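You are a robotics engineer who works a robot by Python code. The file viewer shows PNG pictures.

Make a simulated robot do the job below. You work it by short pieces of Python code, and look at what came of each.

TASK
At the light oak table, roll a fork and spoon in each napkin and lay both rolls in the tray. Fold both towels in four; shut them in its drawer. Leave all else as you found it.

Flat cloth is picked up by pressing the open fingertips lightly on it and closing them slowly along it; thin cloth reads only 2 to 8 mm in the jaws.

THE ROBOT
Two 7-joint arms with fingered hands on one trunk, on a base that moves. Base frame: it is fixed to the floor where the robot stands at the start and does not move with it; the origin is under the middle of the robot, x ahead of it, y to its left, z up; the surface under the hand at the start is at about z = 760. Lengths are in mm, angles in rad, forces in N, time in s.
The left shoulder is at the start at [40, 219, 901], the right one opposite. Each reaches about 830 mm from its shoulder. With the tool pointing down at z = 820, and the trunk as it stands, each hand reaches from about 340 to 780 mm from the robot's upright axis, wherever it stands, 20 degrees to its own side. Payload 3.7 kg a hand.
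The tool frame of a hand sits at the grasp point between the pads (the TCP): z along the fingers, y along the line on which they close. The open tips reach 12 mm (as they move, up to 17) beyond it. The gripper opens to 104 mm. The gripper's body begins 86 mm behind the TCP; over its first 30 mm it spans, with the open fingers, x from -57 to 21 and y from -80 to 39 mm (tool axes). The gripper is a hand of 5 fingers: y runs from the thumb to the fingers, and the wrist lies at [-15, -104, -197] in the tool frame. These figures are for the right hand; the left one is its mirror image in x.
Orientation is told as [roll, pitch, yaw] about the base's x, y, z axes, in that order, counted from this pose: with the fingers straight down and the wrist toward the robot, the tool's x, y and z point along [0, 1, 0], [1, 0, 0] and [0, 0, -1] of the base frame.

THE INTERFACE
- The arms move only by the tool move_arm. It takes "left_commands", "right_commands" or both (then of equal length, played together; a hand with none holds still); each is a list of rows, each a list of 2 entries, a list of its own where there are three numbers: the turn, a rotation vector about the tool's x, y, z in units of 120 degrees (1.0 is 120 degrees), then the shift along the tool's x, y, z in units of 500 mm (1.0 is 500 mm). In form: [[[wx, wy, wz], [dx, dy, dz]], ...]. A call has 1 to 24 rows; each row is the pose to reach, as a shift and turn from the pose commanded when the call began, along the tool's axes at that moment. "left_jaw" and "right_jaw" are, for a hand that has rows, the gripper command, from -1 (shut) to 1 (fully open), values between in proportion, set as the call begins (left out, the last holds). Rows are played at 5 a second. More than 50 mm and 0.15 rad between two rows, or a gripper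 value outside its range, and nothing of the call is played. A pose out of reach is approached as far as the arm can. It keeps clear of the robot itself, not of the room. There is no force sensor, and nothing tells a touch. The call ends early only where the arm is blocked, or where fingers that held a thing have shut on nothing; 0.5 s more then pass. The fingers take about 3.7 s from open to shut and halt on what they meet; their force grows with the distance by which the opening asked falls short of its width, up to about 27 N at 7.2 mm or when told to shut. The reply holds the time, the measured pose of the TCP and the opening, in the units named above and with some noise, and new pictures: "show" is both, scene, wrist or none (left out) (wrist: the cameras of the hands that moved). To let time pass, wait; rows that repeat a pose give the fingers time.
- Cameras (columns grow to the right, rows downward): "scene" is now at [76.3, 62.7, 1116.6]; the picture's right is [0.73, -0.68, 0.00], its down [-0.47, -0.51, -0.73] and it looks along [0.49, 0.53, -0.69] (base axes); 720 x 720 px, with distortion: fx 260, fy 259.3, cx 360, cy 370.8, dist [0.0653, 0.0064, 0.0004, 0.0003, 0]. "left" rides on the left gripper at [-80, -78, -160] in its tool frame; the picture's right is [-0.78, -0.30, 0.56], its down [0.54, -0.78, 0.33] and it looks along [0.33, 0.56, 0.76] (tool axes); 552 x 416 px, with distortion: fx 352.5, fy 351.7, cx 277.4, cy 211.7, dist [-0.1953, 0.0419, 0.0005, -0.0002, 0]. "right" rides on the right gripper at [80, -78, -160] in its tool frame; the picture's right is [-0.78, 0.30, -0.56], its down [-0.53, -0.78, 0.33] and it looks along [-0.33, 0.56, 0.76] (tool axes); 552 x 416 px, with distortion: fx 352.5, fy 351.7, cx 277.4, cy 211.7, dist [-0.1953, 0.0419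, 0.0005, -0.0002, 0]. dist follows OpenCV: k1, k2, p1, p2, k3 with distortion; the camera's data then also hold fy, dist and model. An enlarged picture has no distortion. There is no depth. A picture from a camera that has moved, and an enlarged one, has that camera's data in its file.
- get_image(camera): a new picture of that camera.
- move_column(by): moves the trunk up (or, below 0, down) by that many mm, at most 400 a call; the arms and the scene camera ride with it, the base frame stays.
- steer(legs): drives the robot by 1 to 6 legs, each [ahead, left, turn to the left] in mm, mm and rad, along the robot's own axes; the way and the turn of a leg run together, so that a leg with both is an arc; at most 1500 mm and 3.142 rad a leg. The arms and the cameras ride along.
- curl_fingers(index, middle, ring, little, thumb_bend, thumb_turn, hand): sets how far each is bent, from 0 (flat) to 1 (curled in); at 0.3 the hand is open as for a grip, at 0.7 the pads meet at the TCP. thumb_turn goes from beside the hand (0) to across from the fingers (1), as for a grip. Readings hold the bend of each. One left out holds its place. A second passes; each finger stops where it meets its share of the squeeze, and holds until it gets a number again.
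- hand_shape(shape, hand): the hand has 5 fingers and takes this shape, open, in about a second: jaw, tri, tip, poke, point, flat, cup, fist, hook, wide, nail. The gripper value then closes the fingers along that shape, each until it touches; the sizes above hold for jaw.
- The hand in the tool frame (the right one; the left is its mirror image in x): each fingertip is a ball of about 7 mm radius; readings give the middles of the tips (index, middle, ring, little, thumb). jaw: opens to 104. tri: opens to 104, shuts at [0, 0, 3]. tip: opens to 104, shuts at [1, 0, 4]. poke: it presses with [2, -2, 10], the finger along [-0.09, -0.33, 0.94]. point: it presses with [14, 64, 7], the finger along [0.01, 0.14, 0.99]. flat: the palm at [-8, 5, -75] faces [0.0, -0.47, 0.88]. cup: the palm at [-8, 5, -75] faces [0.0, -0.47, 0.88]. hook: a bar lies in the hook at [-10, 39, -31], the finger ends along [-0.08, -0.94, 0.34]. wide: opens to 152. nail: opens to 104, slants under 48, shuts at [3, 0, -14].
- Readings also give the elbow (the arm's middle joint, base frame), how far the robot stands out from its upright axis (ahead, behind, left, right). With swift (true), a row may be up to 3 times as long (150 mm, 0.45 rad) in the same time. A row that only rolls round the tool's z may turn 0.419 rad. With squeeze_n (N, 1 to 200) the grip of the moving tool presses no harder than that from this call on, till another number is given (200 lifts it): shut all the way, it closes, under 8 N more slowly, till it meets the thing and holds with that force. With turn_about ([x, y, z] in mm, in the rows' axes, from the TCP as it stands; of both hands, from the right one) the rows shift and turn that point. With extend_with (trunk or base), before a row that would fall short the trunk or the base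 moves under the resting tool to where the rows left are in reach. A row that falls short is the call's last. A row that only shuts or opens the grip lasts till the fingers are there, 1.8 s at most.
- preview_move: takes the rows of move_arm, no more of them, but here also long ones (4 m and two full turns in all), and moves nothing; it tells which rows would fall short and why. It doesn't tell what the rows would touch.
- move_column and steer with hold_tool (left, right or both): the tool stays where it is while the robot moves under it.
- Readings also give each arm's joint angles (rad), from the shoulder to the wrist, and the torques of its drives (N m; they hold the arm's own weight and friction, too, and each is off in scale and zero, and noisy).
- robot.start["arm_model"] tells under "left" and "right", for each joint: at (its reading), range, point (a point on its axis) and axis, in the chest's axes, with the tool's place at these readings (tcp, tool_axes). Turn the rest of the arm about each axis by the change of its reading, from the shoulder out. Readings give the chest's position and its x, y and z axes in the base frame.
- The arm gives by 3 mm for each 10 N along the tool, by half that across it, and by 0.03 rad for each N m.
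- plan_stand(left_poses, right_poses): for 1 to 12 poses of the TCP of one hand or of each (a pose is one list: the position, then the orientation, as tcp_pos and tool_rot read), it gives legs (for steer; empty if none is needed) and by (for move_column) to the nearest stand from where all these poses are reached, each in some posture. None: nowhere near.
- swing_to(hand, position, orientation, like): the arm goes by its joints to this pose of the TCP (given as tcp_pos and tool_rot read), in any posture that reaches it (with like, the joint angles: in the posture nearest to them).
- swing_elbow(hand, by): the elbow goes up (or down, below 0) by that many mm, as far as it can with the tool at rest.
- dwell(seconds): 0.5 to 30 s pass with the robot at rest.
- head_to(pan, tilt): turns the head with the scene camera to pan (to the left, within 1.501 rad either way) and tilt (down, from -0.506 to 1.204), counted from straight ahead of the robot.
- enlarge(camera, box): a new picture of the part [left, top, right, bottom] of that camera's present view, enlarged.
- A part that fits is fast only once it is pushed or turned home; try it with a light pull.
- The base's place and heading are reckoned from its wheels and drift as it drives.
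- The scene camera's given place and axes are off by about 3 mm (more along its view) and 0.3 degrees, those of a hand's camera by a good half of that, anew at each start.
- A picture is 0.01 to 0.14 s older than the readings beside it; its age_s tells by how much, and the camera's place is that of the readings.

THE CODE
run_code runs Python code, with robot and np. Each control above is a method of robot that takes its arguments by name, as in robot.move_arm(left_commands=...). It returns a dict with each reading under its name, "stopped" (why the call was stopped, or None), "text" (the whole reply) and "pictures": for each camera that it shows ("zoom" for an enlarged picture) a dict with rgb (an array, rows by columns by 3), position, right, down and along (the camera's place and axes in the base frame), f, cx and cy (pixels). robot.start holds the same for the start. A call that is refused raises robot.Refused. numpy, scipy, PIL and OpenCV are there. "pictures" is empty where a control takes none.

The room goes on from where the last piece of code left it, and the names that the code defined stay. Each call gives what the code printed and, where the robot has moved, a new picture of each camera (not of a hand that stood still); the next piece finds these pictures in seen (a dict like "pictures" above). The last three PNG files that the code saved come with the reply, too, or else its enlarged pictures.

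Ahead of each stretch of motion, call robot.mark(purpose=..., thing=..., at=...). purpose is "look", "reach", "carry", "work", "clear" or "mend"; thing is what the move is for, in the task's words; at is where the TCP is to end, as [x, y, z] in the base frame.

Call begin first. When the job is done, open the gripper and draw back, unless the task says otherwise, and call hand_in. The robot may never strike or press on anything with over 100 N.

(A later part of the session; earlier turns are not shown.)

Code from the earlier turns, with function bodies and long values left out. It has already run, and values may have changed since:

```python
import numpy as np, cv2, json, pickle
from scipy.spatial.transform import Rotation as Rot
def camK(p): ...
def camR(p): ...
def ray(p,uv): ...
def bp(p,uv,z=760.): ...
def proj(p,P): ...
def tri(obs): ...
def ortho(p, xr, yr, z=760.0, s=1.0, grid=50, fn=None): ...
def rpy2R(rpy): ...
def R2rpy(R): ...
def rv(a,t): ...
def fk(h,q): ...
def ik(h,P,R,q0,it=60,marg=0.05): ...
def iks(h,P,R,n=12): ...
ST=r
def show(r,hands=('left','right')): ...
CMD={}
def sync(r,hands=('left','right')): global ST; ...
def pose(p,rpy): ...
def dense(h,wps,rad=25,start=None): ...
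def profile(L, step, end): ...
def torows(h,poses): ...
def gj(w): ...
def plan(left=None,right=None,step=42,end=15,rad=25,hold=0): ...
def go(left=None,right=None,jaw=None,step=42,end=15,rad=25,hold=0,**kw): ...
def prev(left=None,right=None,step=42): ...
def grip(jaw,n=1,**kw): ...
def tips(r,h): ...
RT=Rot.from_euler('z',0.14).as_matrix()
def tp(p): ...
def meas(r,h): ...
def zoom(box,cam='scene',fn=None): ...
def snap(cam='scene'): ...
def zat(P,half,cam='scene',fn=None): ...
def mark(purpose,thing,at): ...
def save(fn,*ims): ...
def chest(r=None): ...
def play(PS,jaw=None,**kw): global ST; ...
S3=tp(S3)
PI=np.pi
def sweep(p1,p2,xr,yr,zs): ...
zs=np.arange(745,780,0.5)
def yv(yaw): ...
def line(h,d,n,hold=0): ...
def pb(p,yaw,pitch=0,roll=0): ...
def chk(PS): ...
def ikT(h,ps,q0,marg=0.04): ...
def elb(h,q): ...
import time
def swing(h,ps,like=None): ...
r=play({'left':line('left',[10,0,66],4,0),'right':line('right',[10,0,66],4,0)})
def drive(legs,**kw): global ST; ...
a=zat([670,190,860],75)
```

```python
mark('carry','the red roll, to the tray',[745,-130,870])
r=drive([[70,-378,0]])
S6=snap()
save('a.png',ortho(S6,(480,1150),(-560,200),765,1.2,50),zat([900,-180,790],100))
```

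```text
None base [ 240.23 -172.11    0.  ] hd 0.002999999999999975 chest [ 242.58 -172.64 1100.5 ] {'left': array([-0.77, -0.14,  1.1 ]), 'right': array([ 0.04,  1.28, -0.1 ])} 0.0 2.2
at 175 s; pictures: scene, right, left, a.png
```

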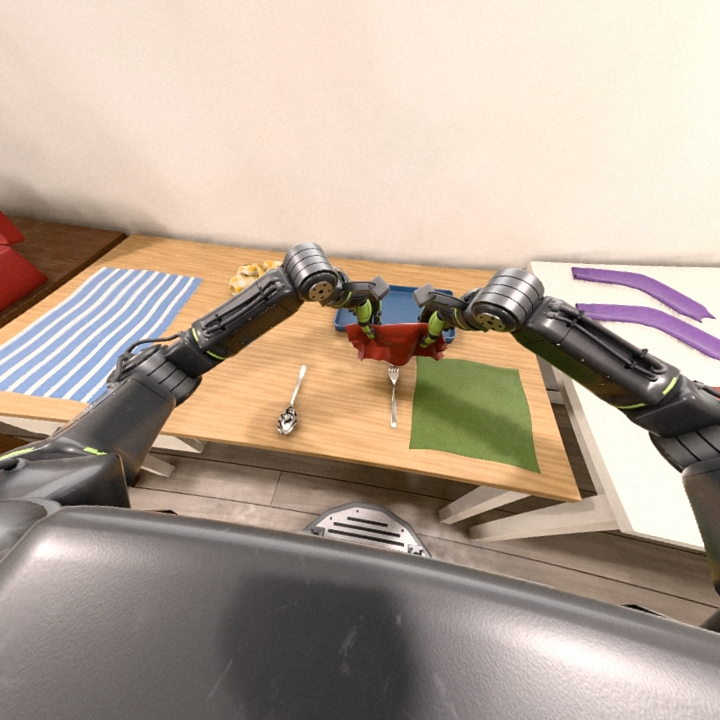

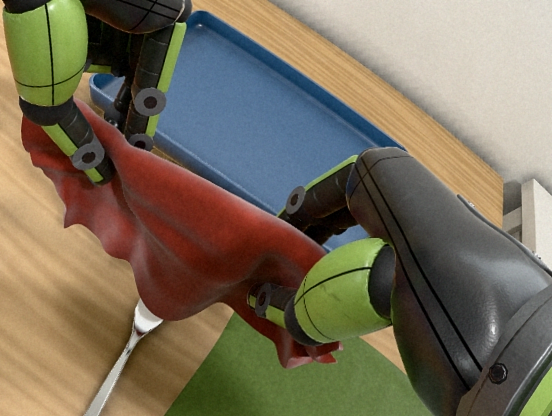

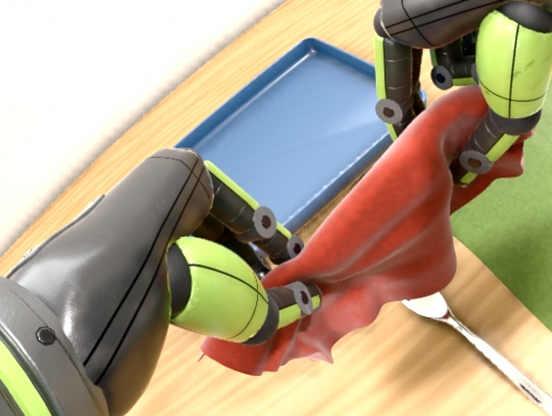

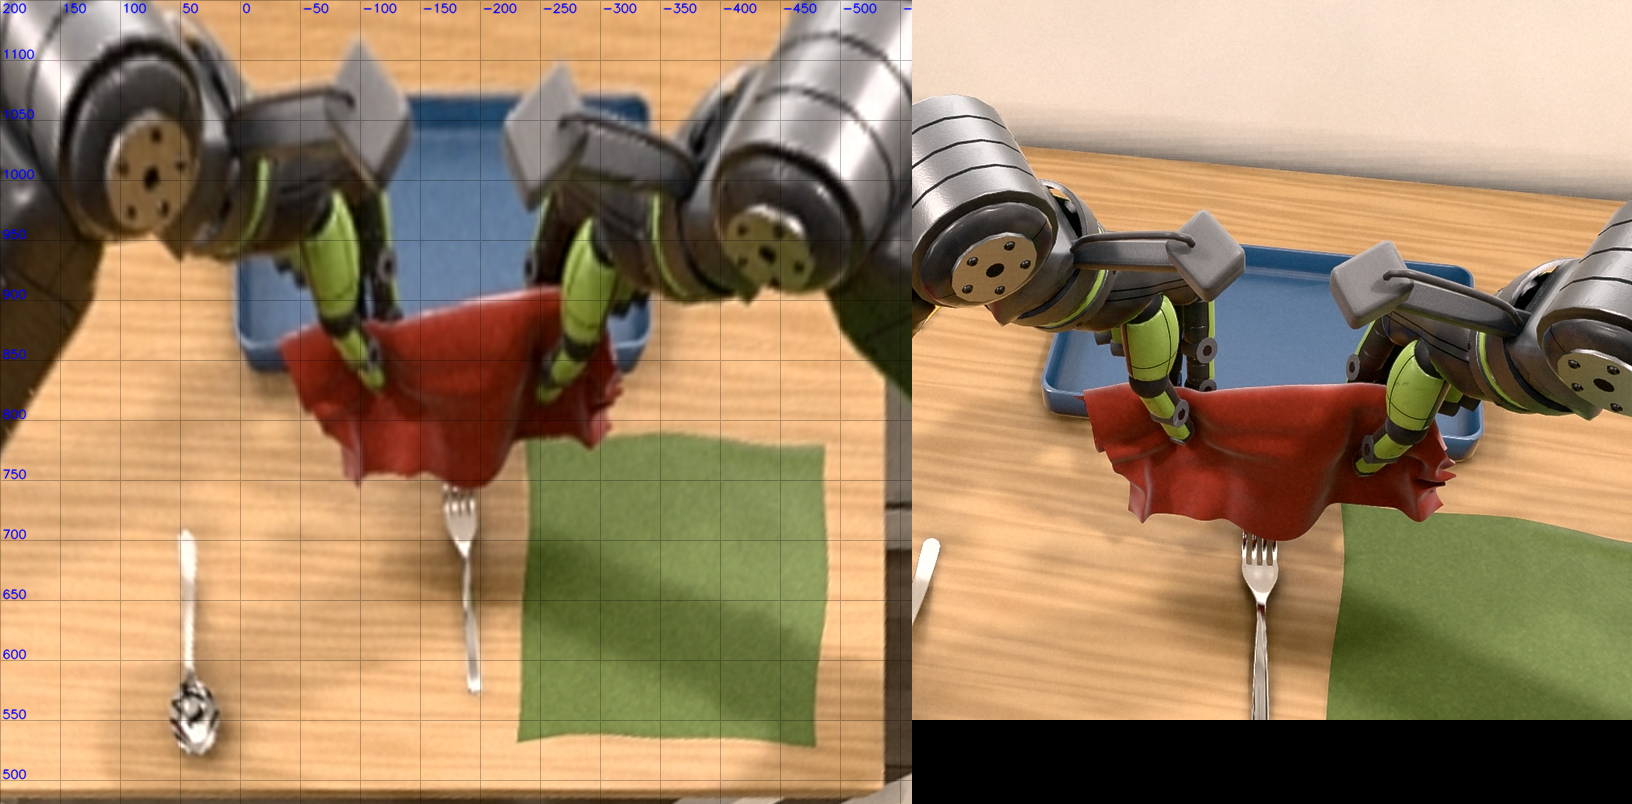

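```python
print({h:(CMD[h][0],R2rpy(CMD[h][1])) for h in CMD})
HL=snap('left');HR=snap('right')
save('a.png',ortho(HL,(800,1100),(-380,40),785,1.8,20),ortho(HR,(800,1100),(-380,40),789,1.8,20))
def both(d,pitch=0,base=None):
    base=base or CMD
    return {h:(base[h][0]+np.array(d,float),Rot.from_euler('y',pitch).as_matrix()@base[h][1]) for h in ('left','right')}
for u,pt in ((255,-0.15),(255,-0.3),(245,-0.3)):
    A=both([u,14,-10],pt);B=both([u,14,-50],pt);C=both([u-40,14,-90],pt)
    print(u,pt,chk(plan(left=[A['left'],B['left'],C['left']],right=[A['right'],B['right'],C['right']])))
```

```text
{'left': (array([ 746.29, -125.82,  869.  ]), array([-0.23, -0.  , -0.32])), 'right': (array([ 736.61, -233.85,  874.5 ]), array([ 0.22, -0.  ,  0.16]))}
left hand would fall short: row 8 (row 8: the arm is stretched; short by 18.0 mm and 0.0 rad; another posture of the arm reaches the last pose; with extend_with the robot looks for a place from which the rows are in reach)
left fingertips at the last pose, as now bent (base frame): [[968.0, 13.0, 779.0], [964.0, 37.0, 777.0], [961.0, 64.0, 840.0], [961.0, 77.0, 842.0], [952.0, 22.0, 776.0]]
right fingertips at the last pose, as now bent (base frame): [[976.0, -72.0, 785.0], [981.0, -86.0, 779.0], [971.0, -121.0, 843.0], [973.0, -134.0, 845.0], [961.0, -85.0, 779.0]]
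255 -0.15 False
255 -0.3 True
245 -0.3 True
at 175 s; pictures: scene, a.png
```

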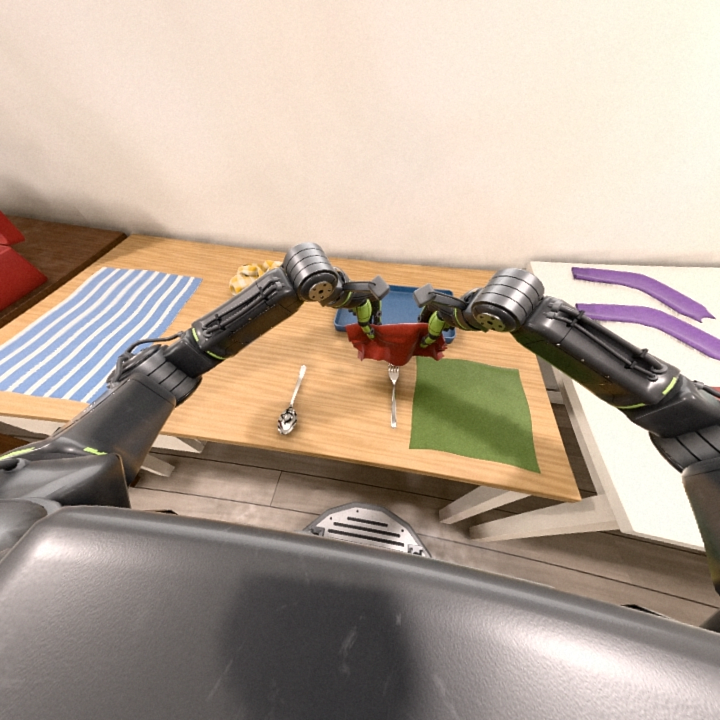

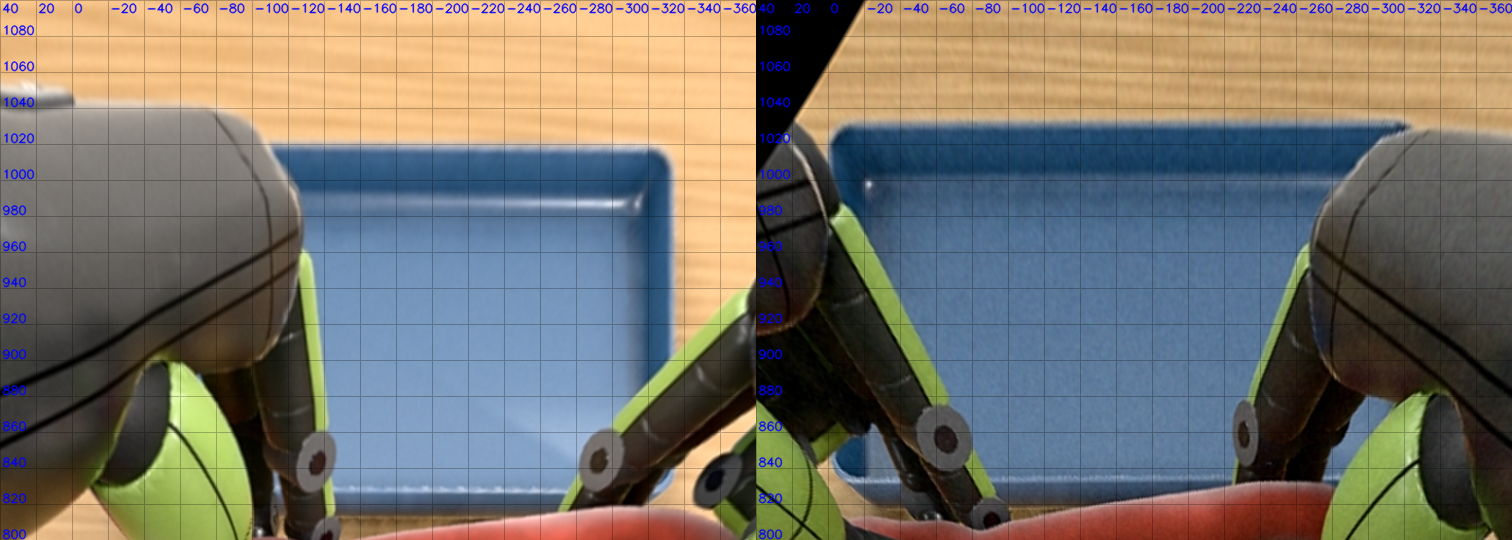

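```python
B0={h:CMD[h] for h in CMD}
def rollpose(base,mid,dyaw=0,pitch=0):
    m0=(base['left'][0]+base['right'][0])/2;Rz=Rot.from_euler('z',dyaw).as_matrix();Ry=Rot.from_euler('y',pitch).as_matrix()
    return {h:(np.array(mid,float)+Rz@(base[h][0]-m0),Ry@Rz@base[h][1]) for h in ('left','right')}
def two(W,**kw): return plan(left=[w['left'] for w in W],right=[w['right'] for w in W],**kw)
mark('carry','the red roll, into the tray',[958,-113,774])
PS=two([rollpose(B0,[985,-167,866],0.14,-0.28),rollpose(B0,[1000,-167,830],0.14,-0.3)],step=36,end=12,rad=30)
if chk(PS):
    r=play(PS)
    save('a.png',zoom([120,80,500,416],'left'),zoom([50,80,430,416],'right'),zat([970,-167,800],65))
```

```text
left at [ 997.35 -111.87  829.3 ] err [0.09 0.97 2.05] rpy [-0.18 -0.3  -0.18] rerr [-4.  0. 10.] w 0.0 q [ 1.15  0.1  -0.85  0.68  0.73 -0.66  0.28] elb [573.84  65.36 984.9 ]
right at [1004.04 -215.62  831.1 ] err [ 1.29  5.55 -1.65] rpy [ 0.14 -0.29  0.32] rerr [ 3.  6. 15.] w 3.1 q [ 1.25  0.06 -1.    0.49  1.09 -0.6  -0.02] elb [ 587.08 -391.76 1013.  ]
at 178 s; pictures: scene, right, left, a.png
```

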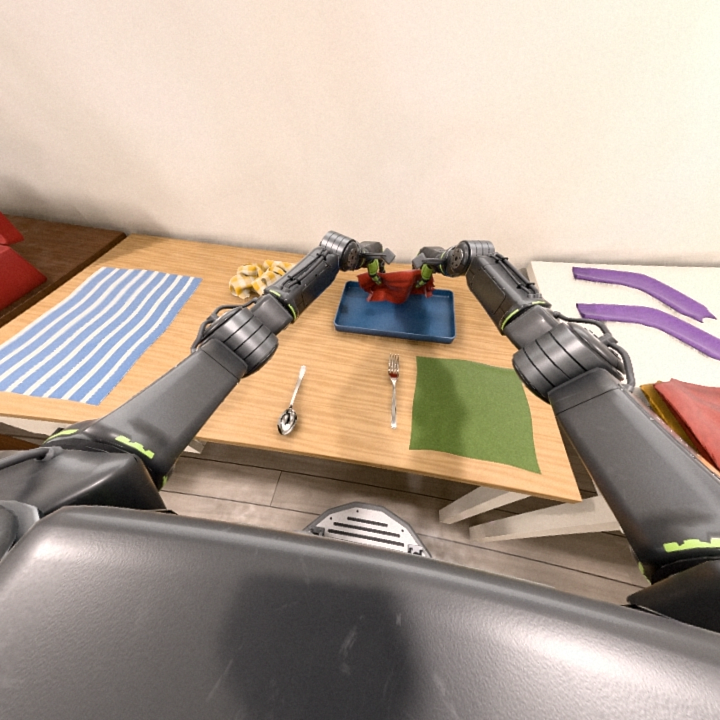

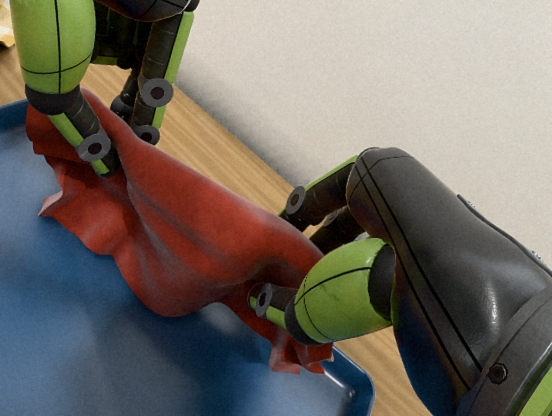

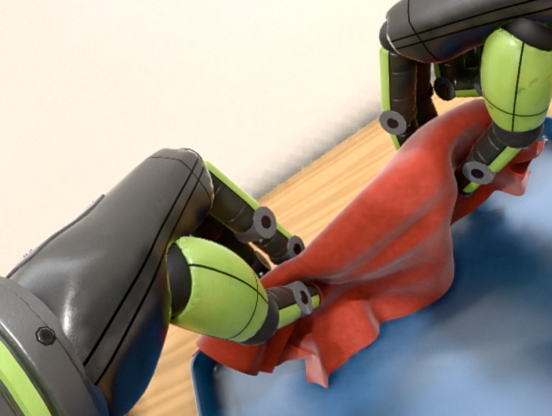

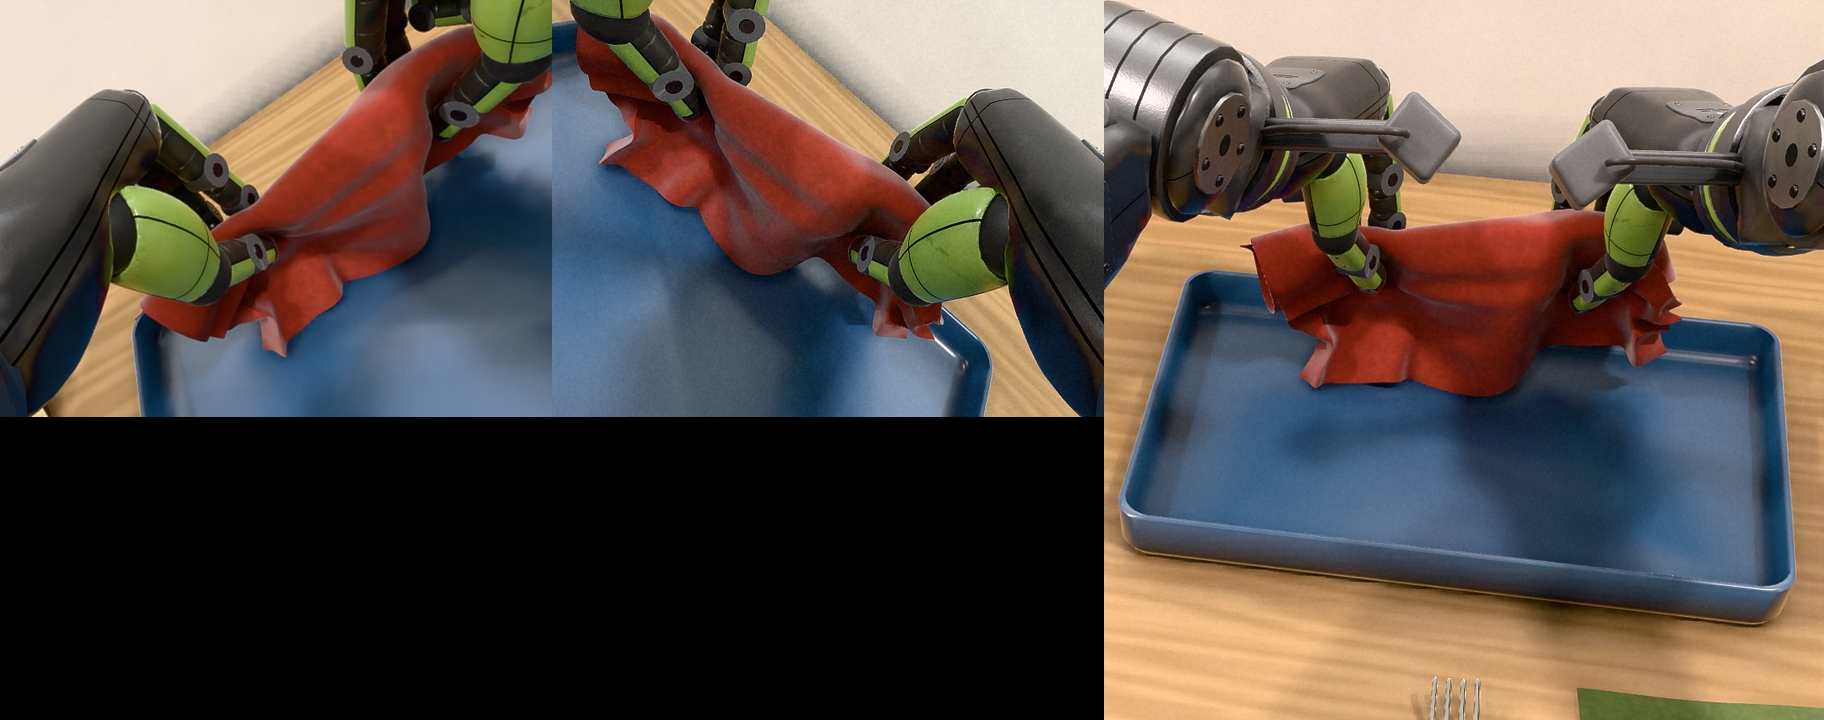

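```python
PS=two([rollpose(B0,[985,-167,829],0.14,-0.38),rollpose(B0,[965,-167,818],0.14,-0.42),rollpose(B0,[945,-167,798],0.14,-0.38)],step=12,end=10,rad=15)
if chk(PS):
    r=play(PS)
    save('a.png',zoom([120,80,500,416],'left'),zoom([50,80,430,416],'right'),zat([950,-167,800],65))
```

```text
left at [ 941.8  -112.62  797.6 ] err [-0.45  0.22  2.35] rpy [-0.16 -0.38 -0.19] rerr [-4. -6.  8.] w 0.0 q [ 0.92  0.27 -0.88  1.14  0.44 -0.68  0.59] elb [531.56 117.98 921.9 ]
right at [ 947.67 -216.46  799.8 ] err [-0.08  4.7  -0.95] rpy [ 0.1  -0.36  0.33] rerr [-3.  0. 10.] w 3.1 q [ 1.04  0.3  -1.08  1.07  0.65 -0.6   0.51] elb [ 553.45 -465.58  953.9 ]
at 182 s; pictures: scene, right, left, a.png
```

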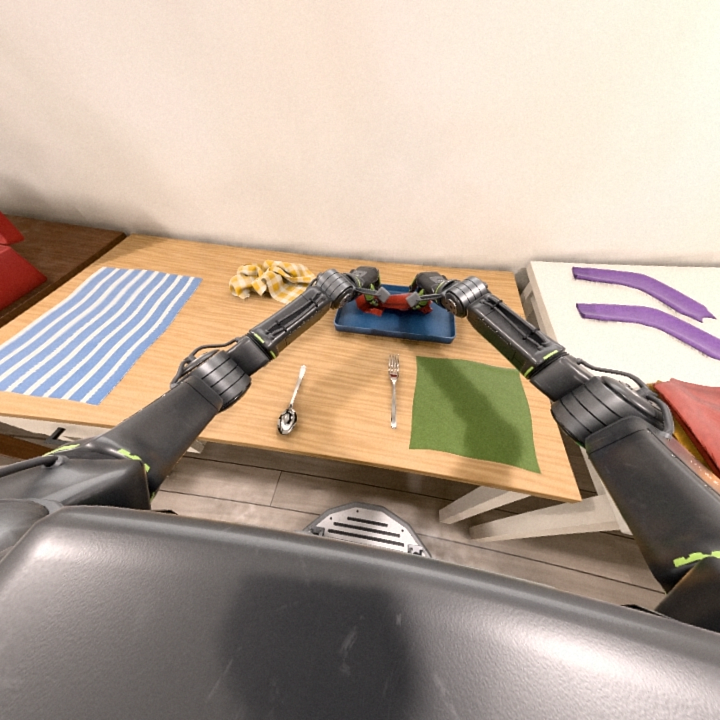

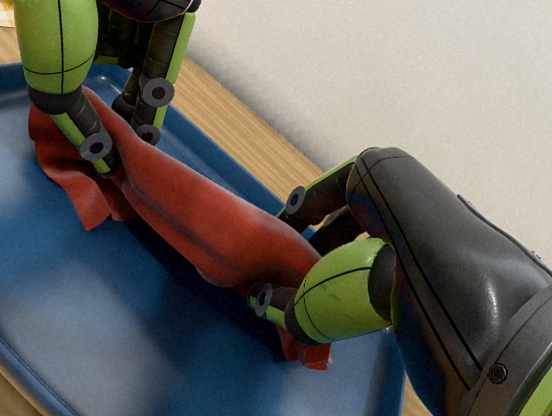

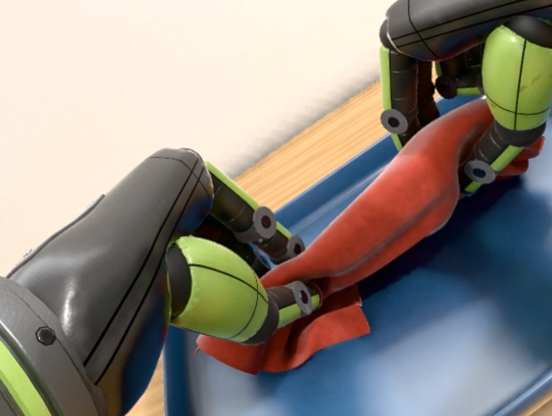

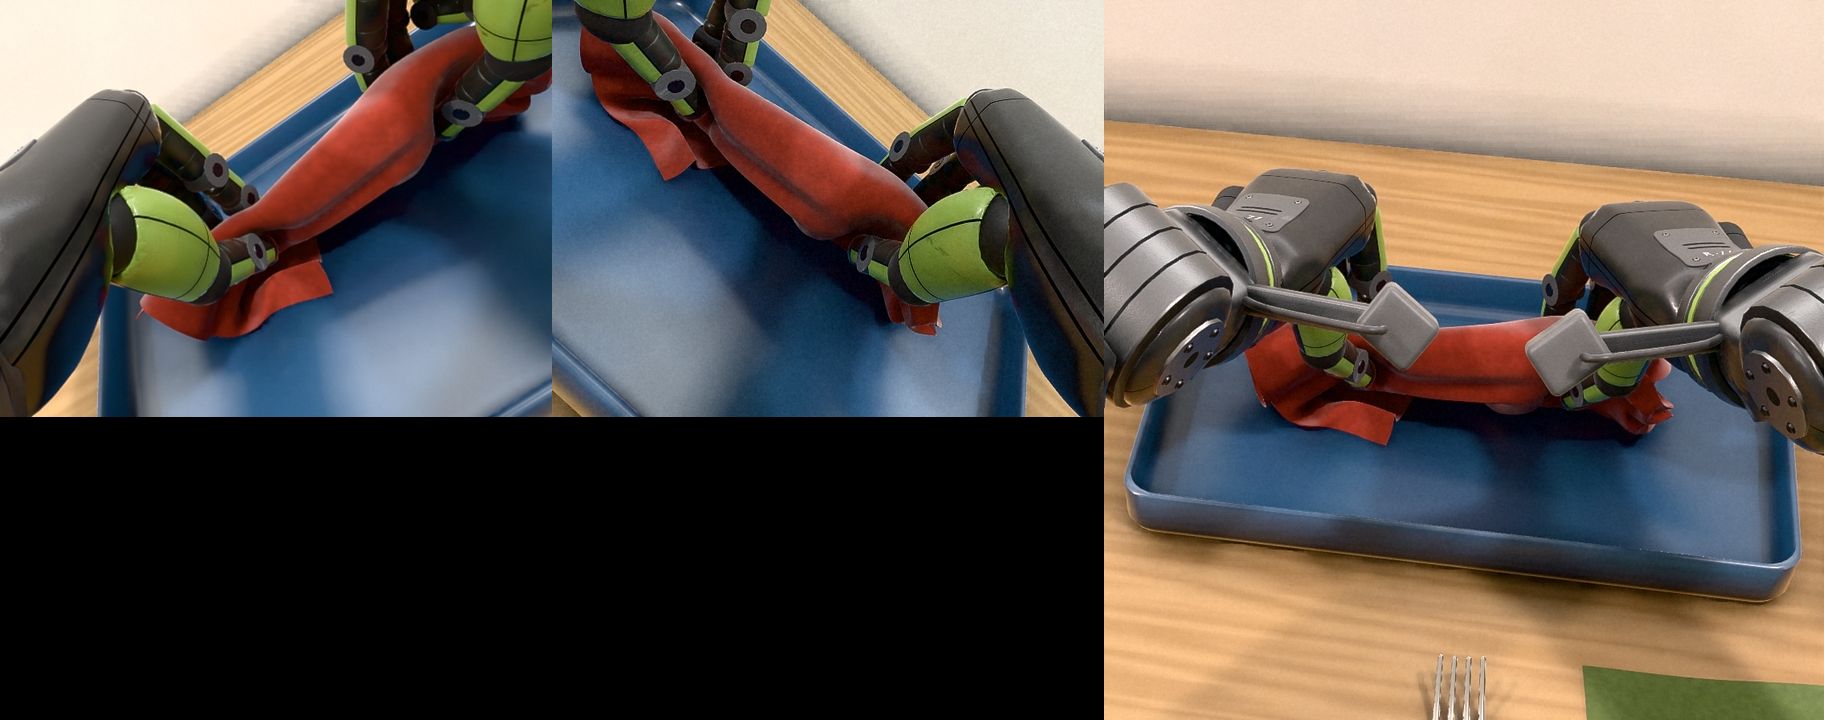

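```python
PS=two([rollpose(B0,[940,-167,785],0.14,-0.3),rollpose(B0,[948,-167,779],0.14,-0.2),rollpose(B0,[964,-167,777.5],0.14,-0.15)],step=12,end=6,rad=6)
if chk(PS):
    r=play(PS)
    print(tips(r,'left')[[0,1,4]],tips(r,'right')[[0,1,4]])
    save('a.png',zoom([120,80,500,416],'left'),zoom([50,80,430,416],'right'),zat([950,-167,800],65))
```

```text
left at [ 961.2  -111.82  778.3 ] err [-0.05  1.02  3.55] rpy [-0.21 -0.16 -0.18] rerr [-5. -9.  9.] w 0.0 q [ 1.09  0.12 -0.88  0.72  0.78 -0.74  0.31] elb [564.63  73.13 965.1 ]
right at [ 966.91 -216.04  785.  ] err [0.17 5.12 4.75] rpy [ 0.18 -0.15  0.31] rerr [ 2. -5. 13.] w 3.4 q [ 1.19  0.1  -1.05  0.58  1.09 -0.69  0.08] elb [ 580.23 -403.82  992.  ]
[[ 962.29 -125.12  777.24]
 [ 959.97 -100.5   774.33]
 [ 946.07 -116.43  773.29]] [[ 970.94 -205.65  785.39]
 [ 977.93 -226.21  777.89]
 [ 956.16 -219.58  779.66]]
at 186 s; pictures: scene, right, left, a.png
```

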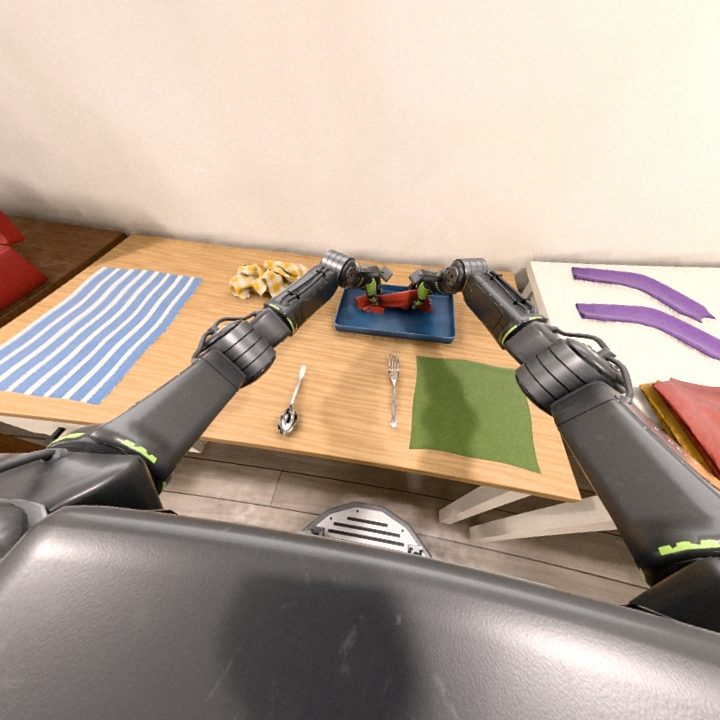

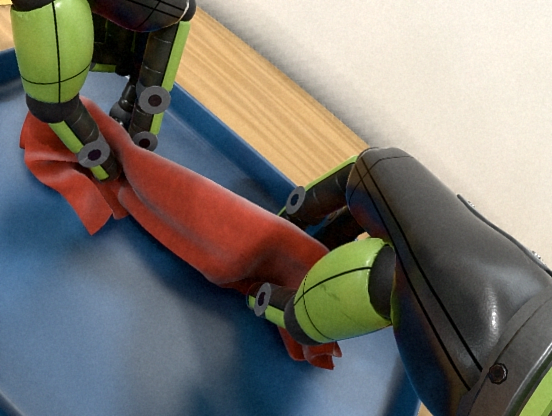

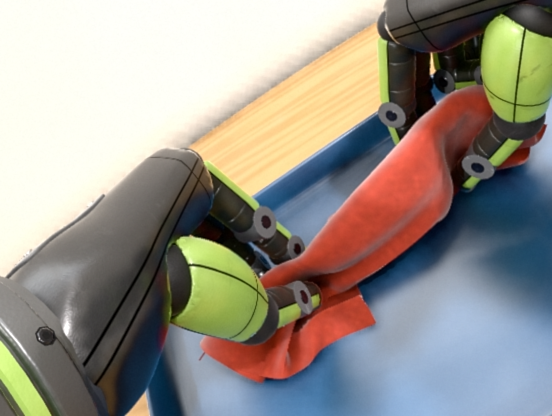

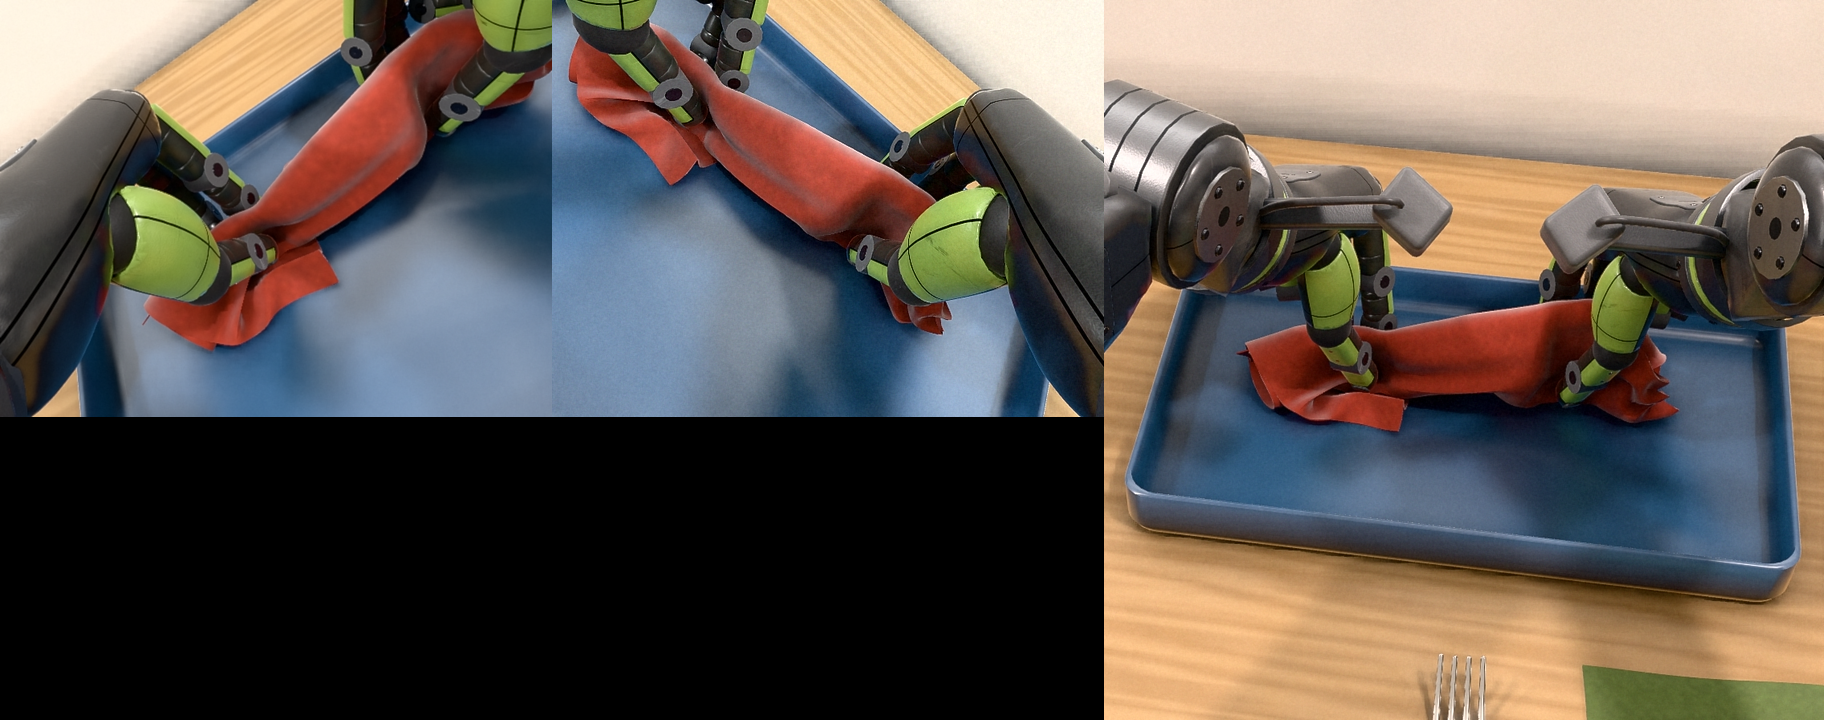

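```python
mark('clear','the red roll',[900,-60,860])
r=play({'left':line('left',[3,0,9],2,7),'right':line('right',[3,0,10],2,7)},jaw={'left':48,'right':58})
a=zat([950,-167,800],65)
r=go(left=[(CMD['left'][0]+[-6,6,55],CMD['left'][1]),pose([800,20,880],[0,0,-0.8])],right=[(CMD['right'][0]+[-6,-6,55],CMD['right'][1]),pose([800,-300,890],[0,0,0.9])],step=36,end=25,rad=25,jaw={'left':30,'right':30})
S7=zat([950,-167,775],65)
save('a.png',a,S7)
```

```text
left at [ 964.1  -110.62  785.3 ] err [-0.16  2.22  1.55] rpy [-0.2  -0.16 -0.18] rerr [ 0. -4.  9.] w 48.2 q [ 1.1   0.12 -0.88  0.72  0.78 -0.76  0.31] elb [566.68  72.63 969.  ]
right at [ 969.8  -217.76  790.2 ] err [ 0.05  3.4  -0.05] rpy [ 0.18 -0.15  0.3 ] rerr [-2. -0.  5.] w 58.2 q [ 1.2   0.11 -1.05  0.59  1.08 -0.7   0.1 ] elb [ 581.05 -405.15  996.  ]
left at [798.62  20.86 882.  ] err [-1.38  0.86  2.  ] rpy [-0.   -0.   -0.79] rerr [-4. -1. 14.] w 30.5 q [ 1.04  0.73 -0.82  1.58  1.27 -1.28 -0.17] elb [494.68 250.42 988.  ]
right at [ 800.28 -297.79  890.  ] err [0.28 2.21 0.  ] rpy [-0.   0.   0.9] rerr [-4.  3.  5.] w 28.6 q [ 1.22  0.68 -1.08  1.55  1.37 -1.19 -0.13] elb [ 528.92 -574.43 1021.9 ]
at 191 s; pictures: scene, right, left, a.png
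```

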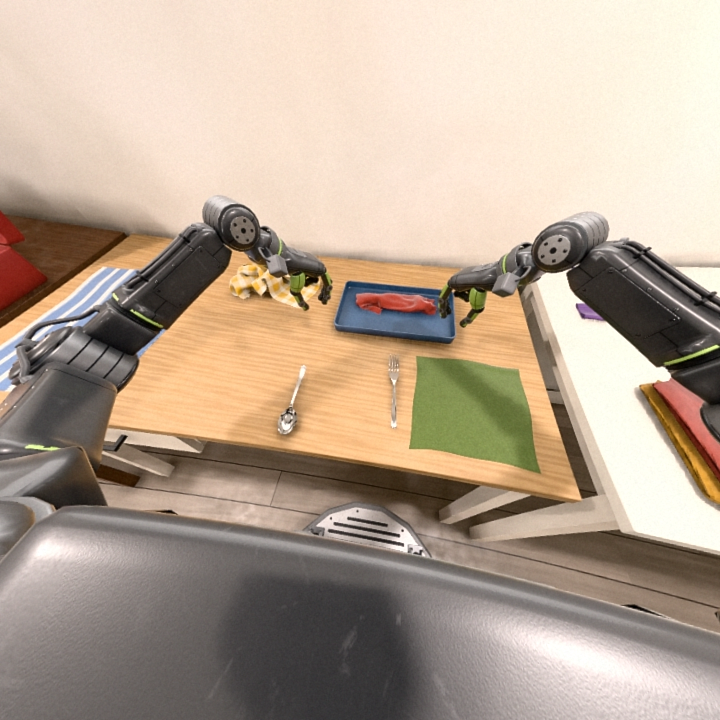

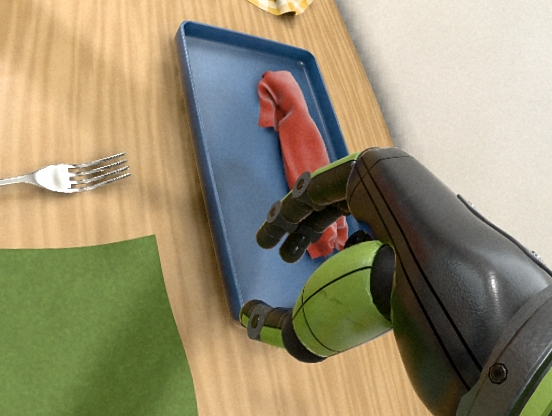

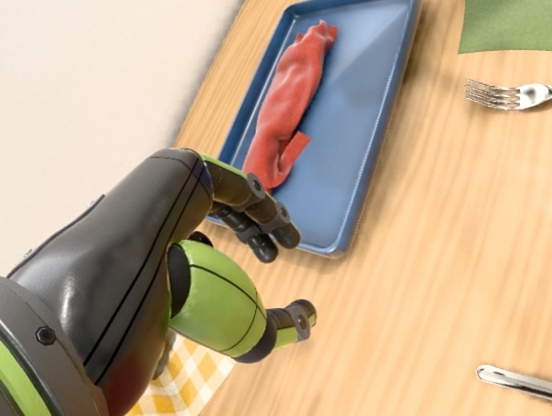

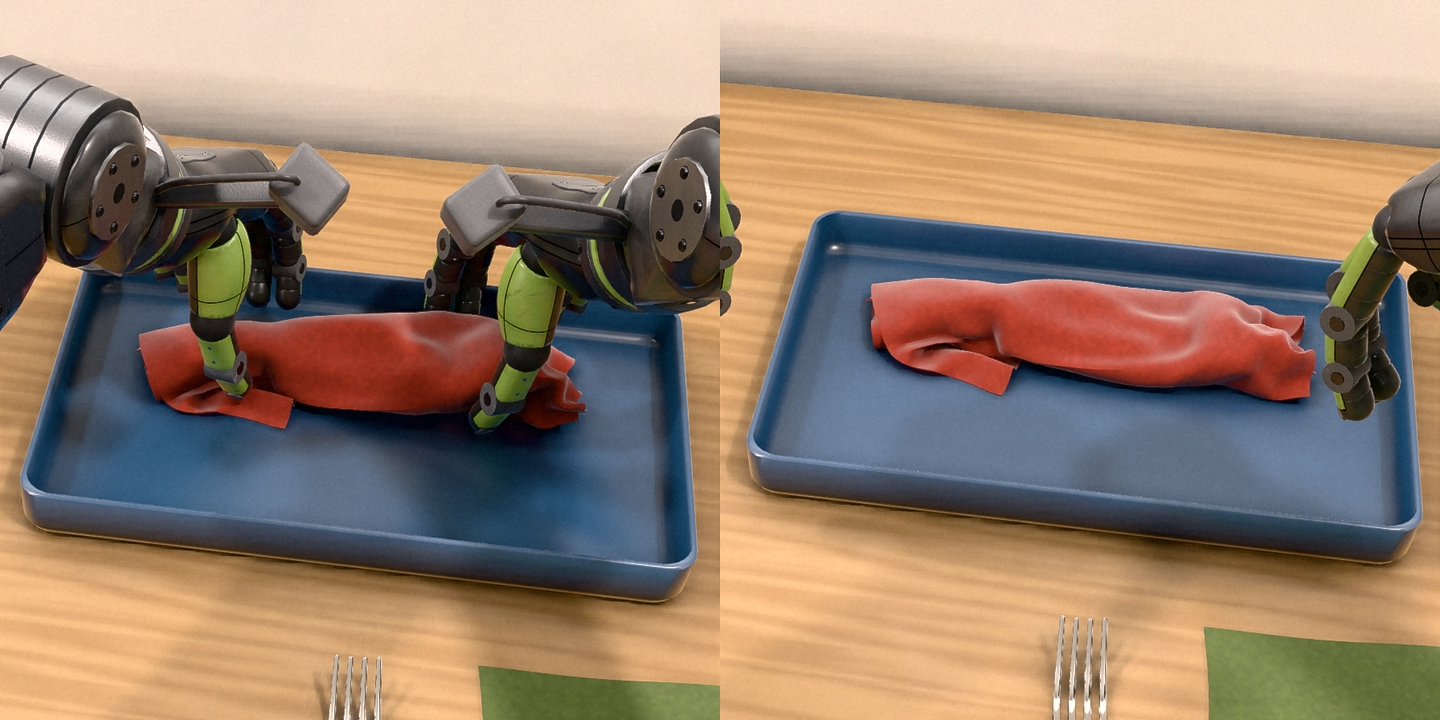

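```python
sync(ST)
SF=zat([690,-187,770],45);SS=zat([610,42,770],45);HL=snap('left');HR=snap('right')
save('a.png',SS,SF)
save('b.png',ortho(SF,(560,810),(-230,-145),765,3,10),ortho(HR,(560,810),(-230,-145),761,3,10),ortho(HL,(560,810),(-230,-145),757,3,10),ortho(S3,(560,810),(-235,-150),765,3,10),ortho(SS,(490,740),(0,85),765,3,10))
print(SF['position'],HR['position'],HL['position'],S3['position'])
```

```text
[ 335.12 -160.23 1301.4 ] [ 690.04 -308.91 1051.2 ] [ 686.58   19.79 1042.8 ] [ 261.15  216.38 1301.8 ]
at 191 s; pictures: a.png, b.png
```

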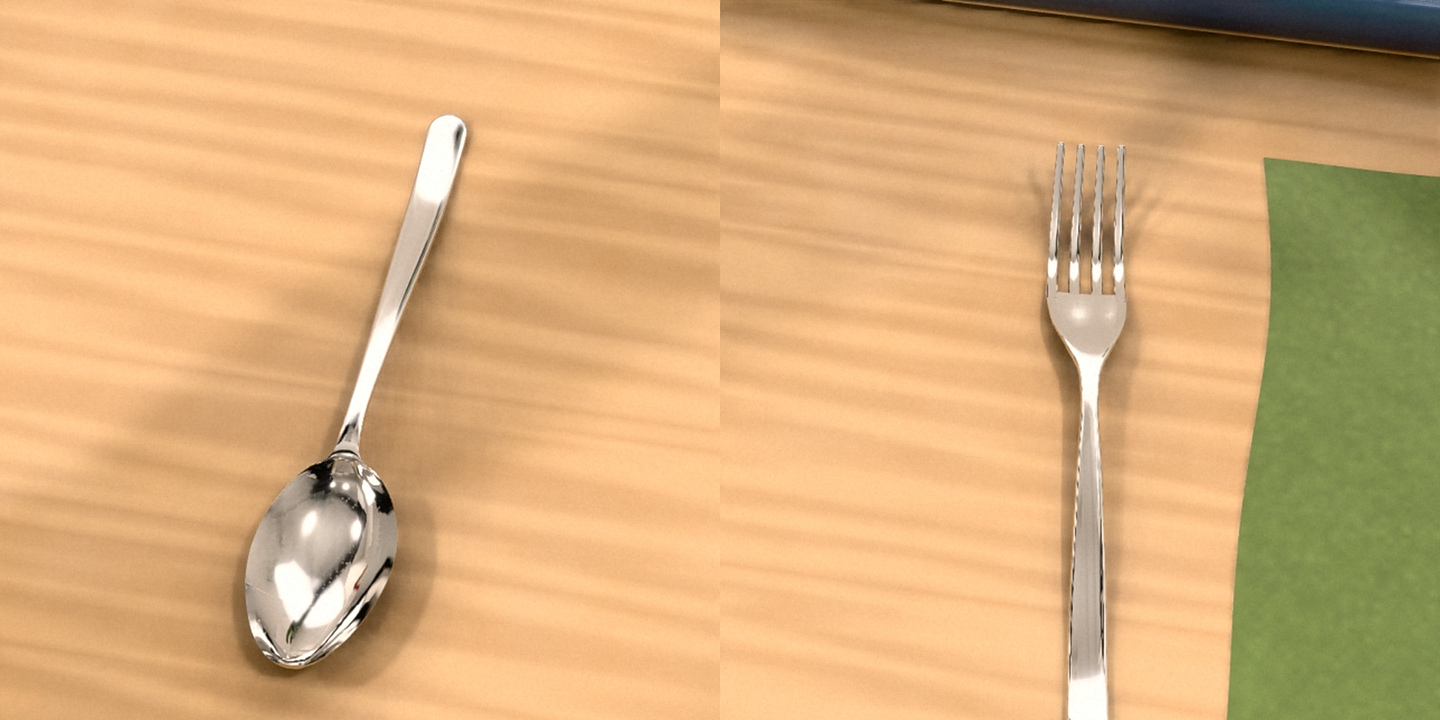

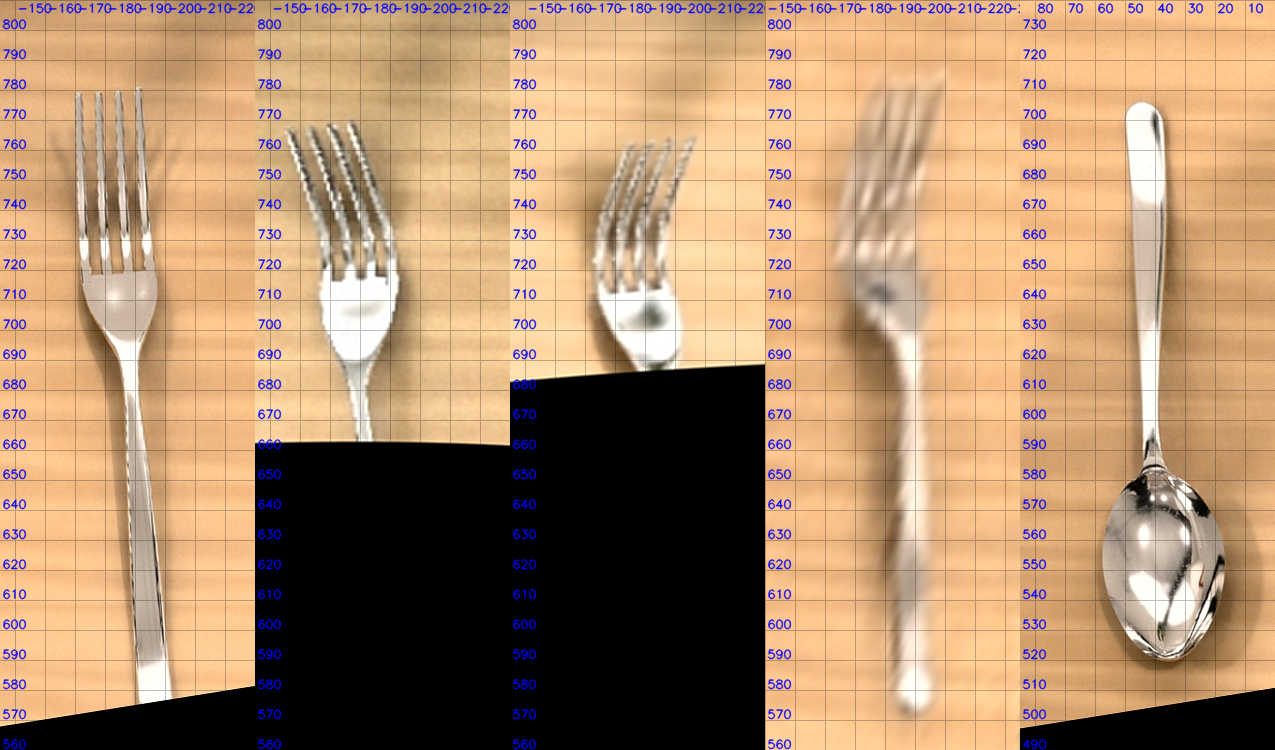

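```python
mark('reach','the fork and spoon by the green napkin',[642,-190,775])
PS=plan(left=[pose([600,40,850],[0,0,-1.45]),pose([542,37,806],[0,0,-PI/2+0.06])],right=[pose([680,-215,850],[0,0,1.5]),pose([641,-190,802],[0,0,PI/2+0.085])],step=40,end=12,rad=30)
if chk(PS):
    r=play(PS,jaw={'left':58,'right':26})
    HL=zoom([150,130,500,400],'left');HR=zoom([50,130,450,416],'right')
    print(tips(r,'left')[[0,1,4]],tips(r,'right')[[0,1,4]])
    save('a.png',ortho(HL,(490,640),(-10,90),770,4,10),ortho(HR,(580,730),(-240,-140),771,4,10))
    print(HL['position'],HR['position'])
```

```text
left at [541.76  38.38 804.8 ] err [-0.24  1.38 -1.2 ] rpy [ 0.   -0.   -1.51] rerr [-2. -5. -1.] w 56.0 q [ 0.49  1.28 -0.75  2.24  1.66 -1.06 -0.8 ] elb [ 338.67  347.24 1014.9 ]
right at [ 641.54 -190.18  802.6 ] err [ 0.54 -0.18  0.6 ] rpy [-0.    0.    1.66] rerr [-2. -2.  2.] w 26.6 q [ 1.01  0.58 -1.18  1.82  1.47 -1.18 -0.58] elb [ 520.64 -547.2   962.  ]
[[536.     2.07 800.43]
 [552.99   2.67 801.22]
 [540.1   75.34 801.83]] [[ 630.17 -171.41  798.24]
 [ 648.55 -169.3   798.68]
 [ 643.4  -211.41  799.64]]
[456.09 111.24 965.3 ] [ 568.46 -274.51  963.1 ]
at 194 s; pictures: scene, right, left, a.png
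```

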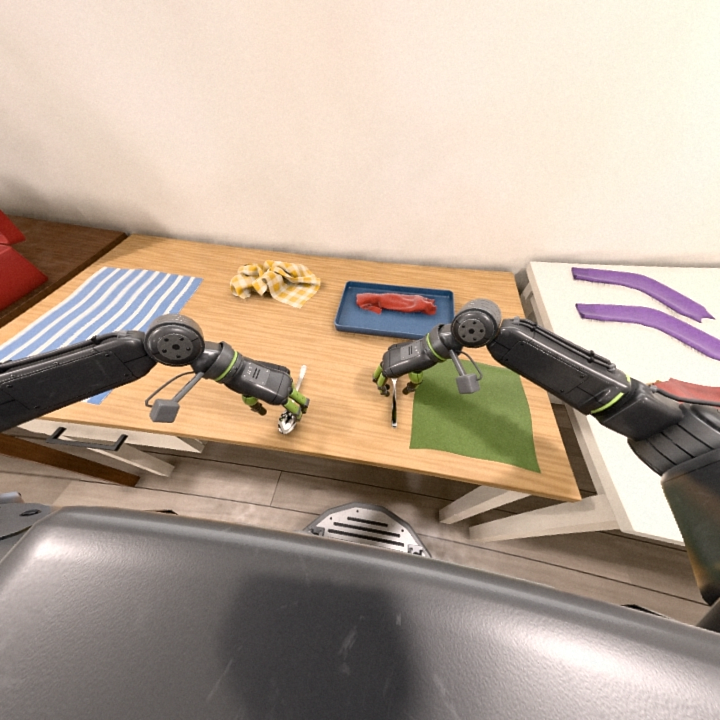

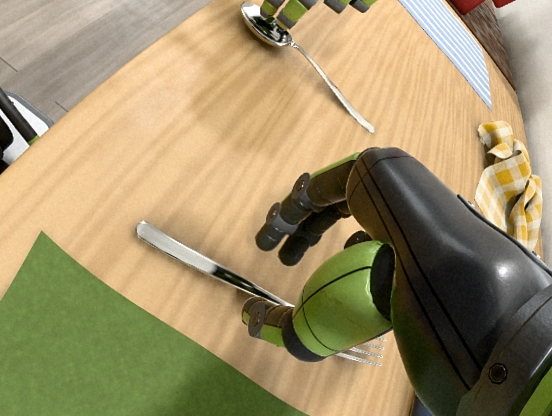

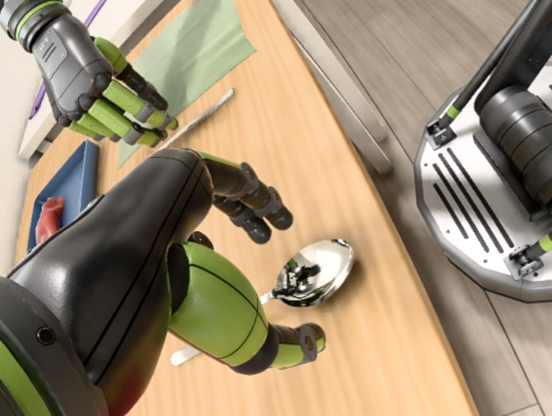

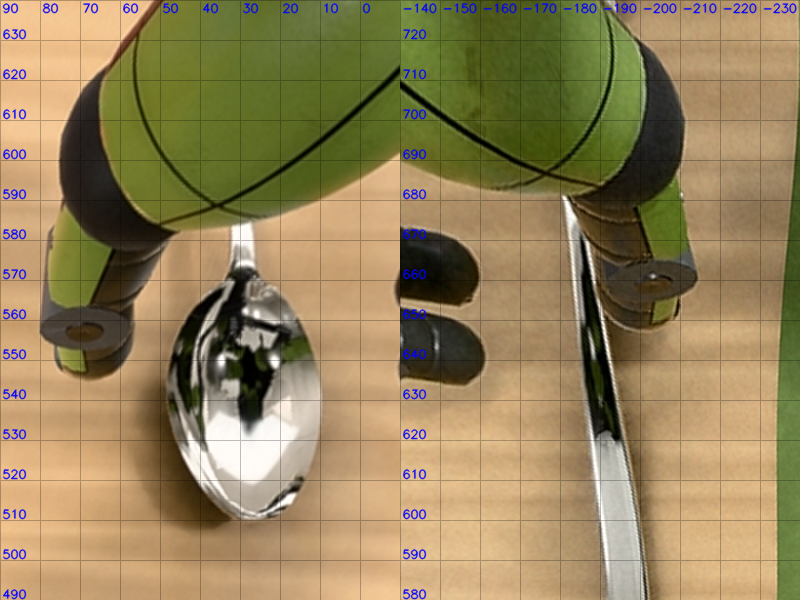

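```python
print(bp(snap('left'),(181,358),757))
HL0=snap('left');HR0=snap('right')
r=go(left=[pose([542,27,769],[0,0,-PI/2+0.05])],right=[pose([641,-189,774],[0,0,PI/2+0.087])],step=14,end=4,jaw={'left':54,'right':22})
HL1=snap('left');HR1=snap('right')
print('table L',sweep(HL0,HL1,(495,560),(-70,-10),zs),sweep(HL0,HL1,(480,505),(0,60),zs),'R',sweep(HR0,HR1,(550,610),(-260,-220),zs),sweep(HR0,HR1,(570,620),(-170,-110),zs))
save('a.png',zoom([180,150,420,390],'left'),zoom([130,150,370,390],'right'),zat([600,-80,780],85))
```

```text
[683.92  40.06 757.  ]
left at [541.97  28.45 769.  ] err [-0.03  1.45  0.  ] rpy [ 0.    0.   -1.53] rerr [ 0. -3. -8.] w 53.2 q [ 0.45  1.2  -0.8   2.19  1.57 -1.03 -0.83] elb [343.66 338.25 993.1 ]
right at [ 641.34 -190.16  774.2 ] err [ 0.34 -1.16  0.2 ] rpy [-0.    0.    1.66] rerr [-2. -2.  0.] w 21.3 q [ 0.98  0.58 -1.22  1.78  1.45 -1.13 -0.62] elb [ 515.7  -546.41  953.  ]
table L (np.float64(779.0), np.float64(0.04)) (np.float64(751.0), np.float64(0.98)) R (np.float64(762.5), np.float64(0.99)) (np.float64(769.0), np.float64(0.85))
at 196 s; pictures: scene, right, left, a.png
```

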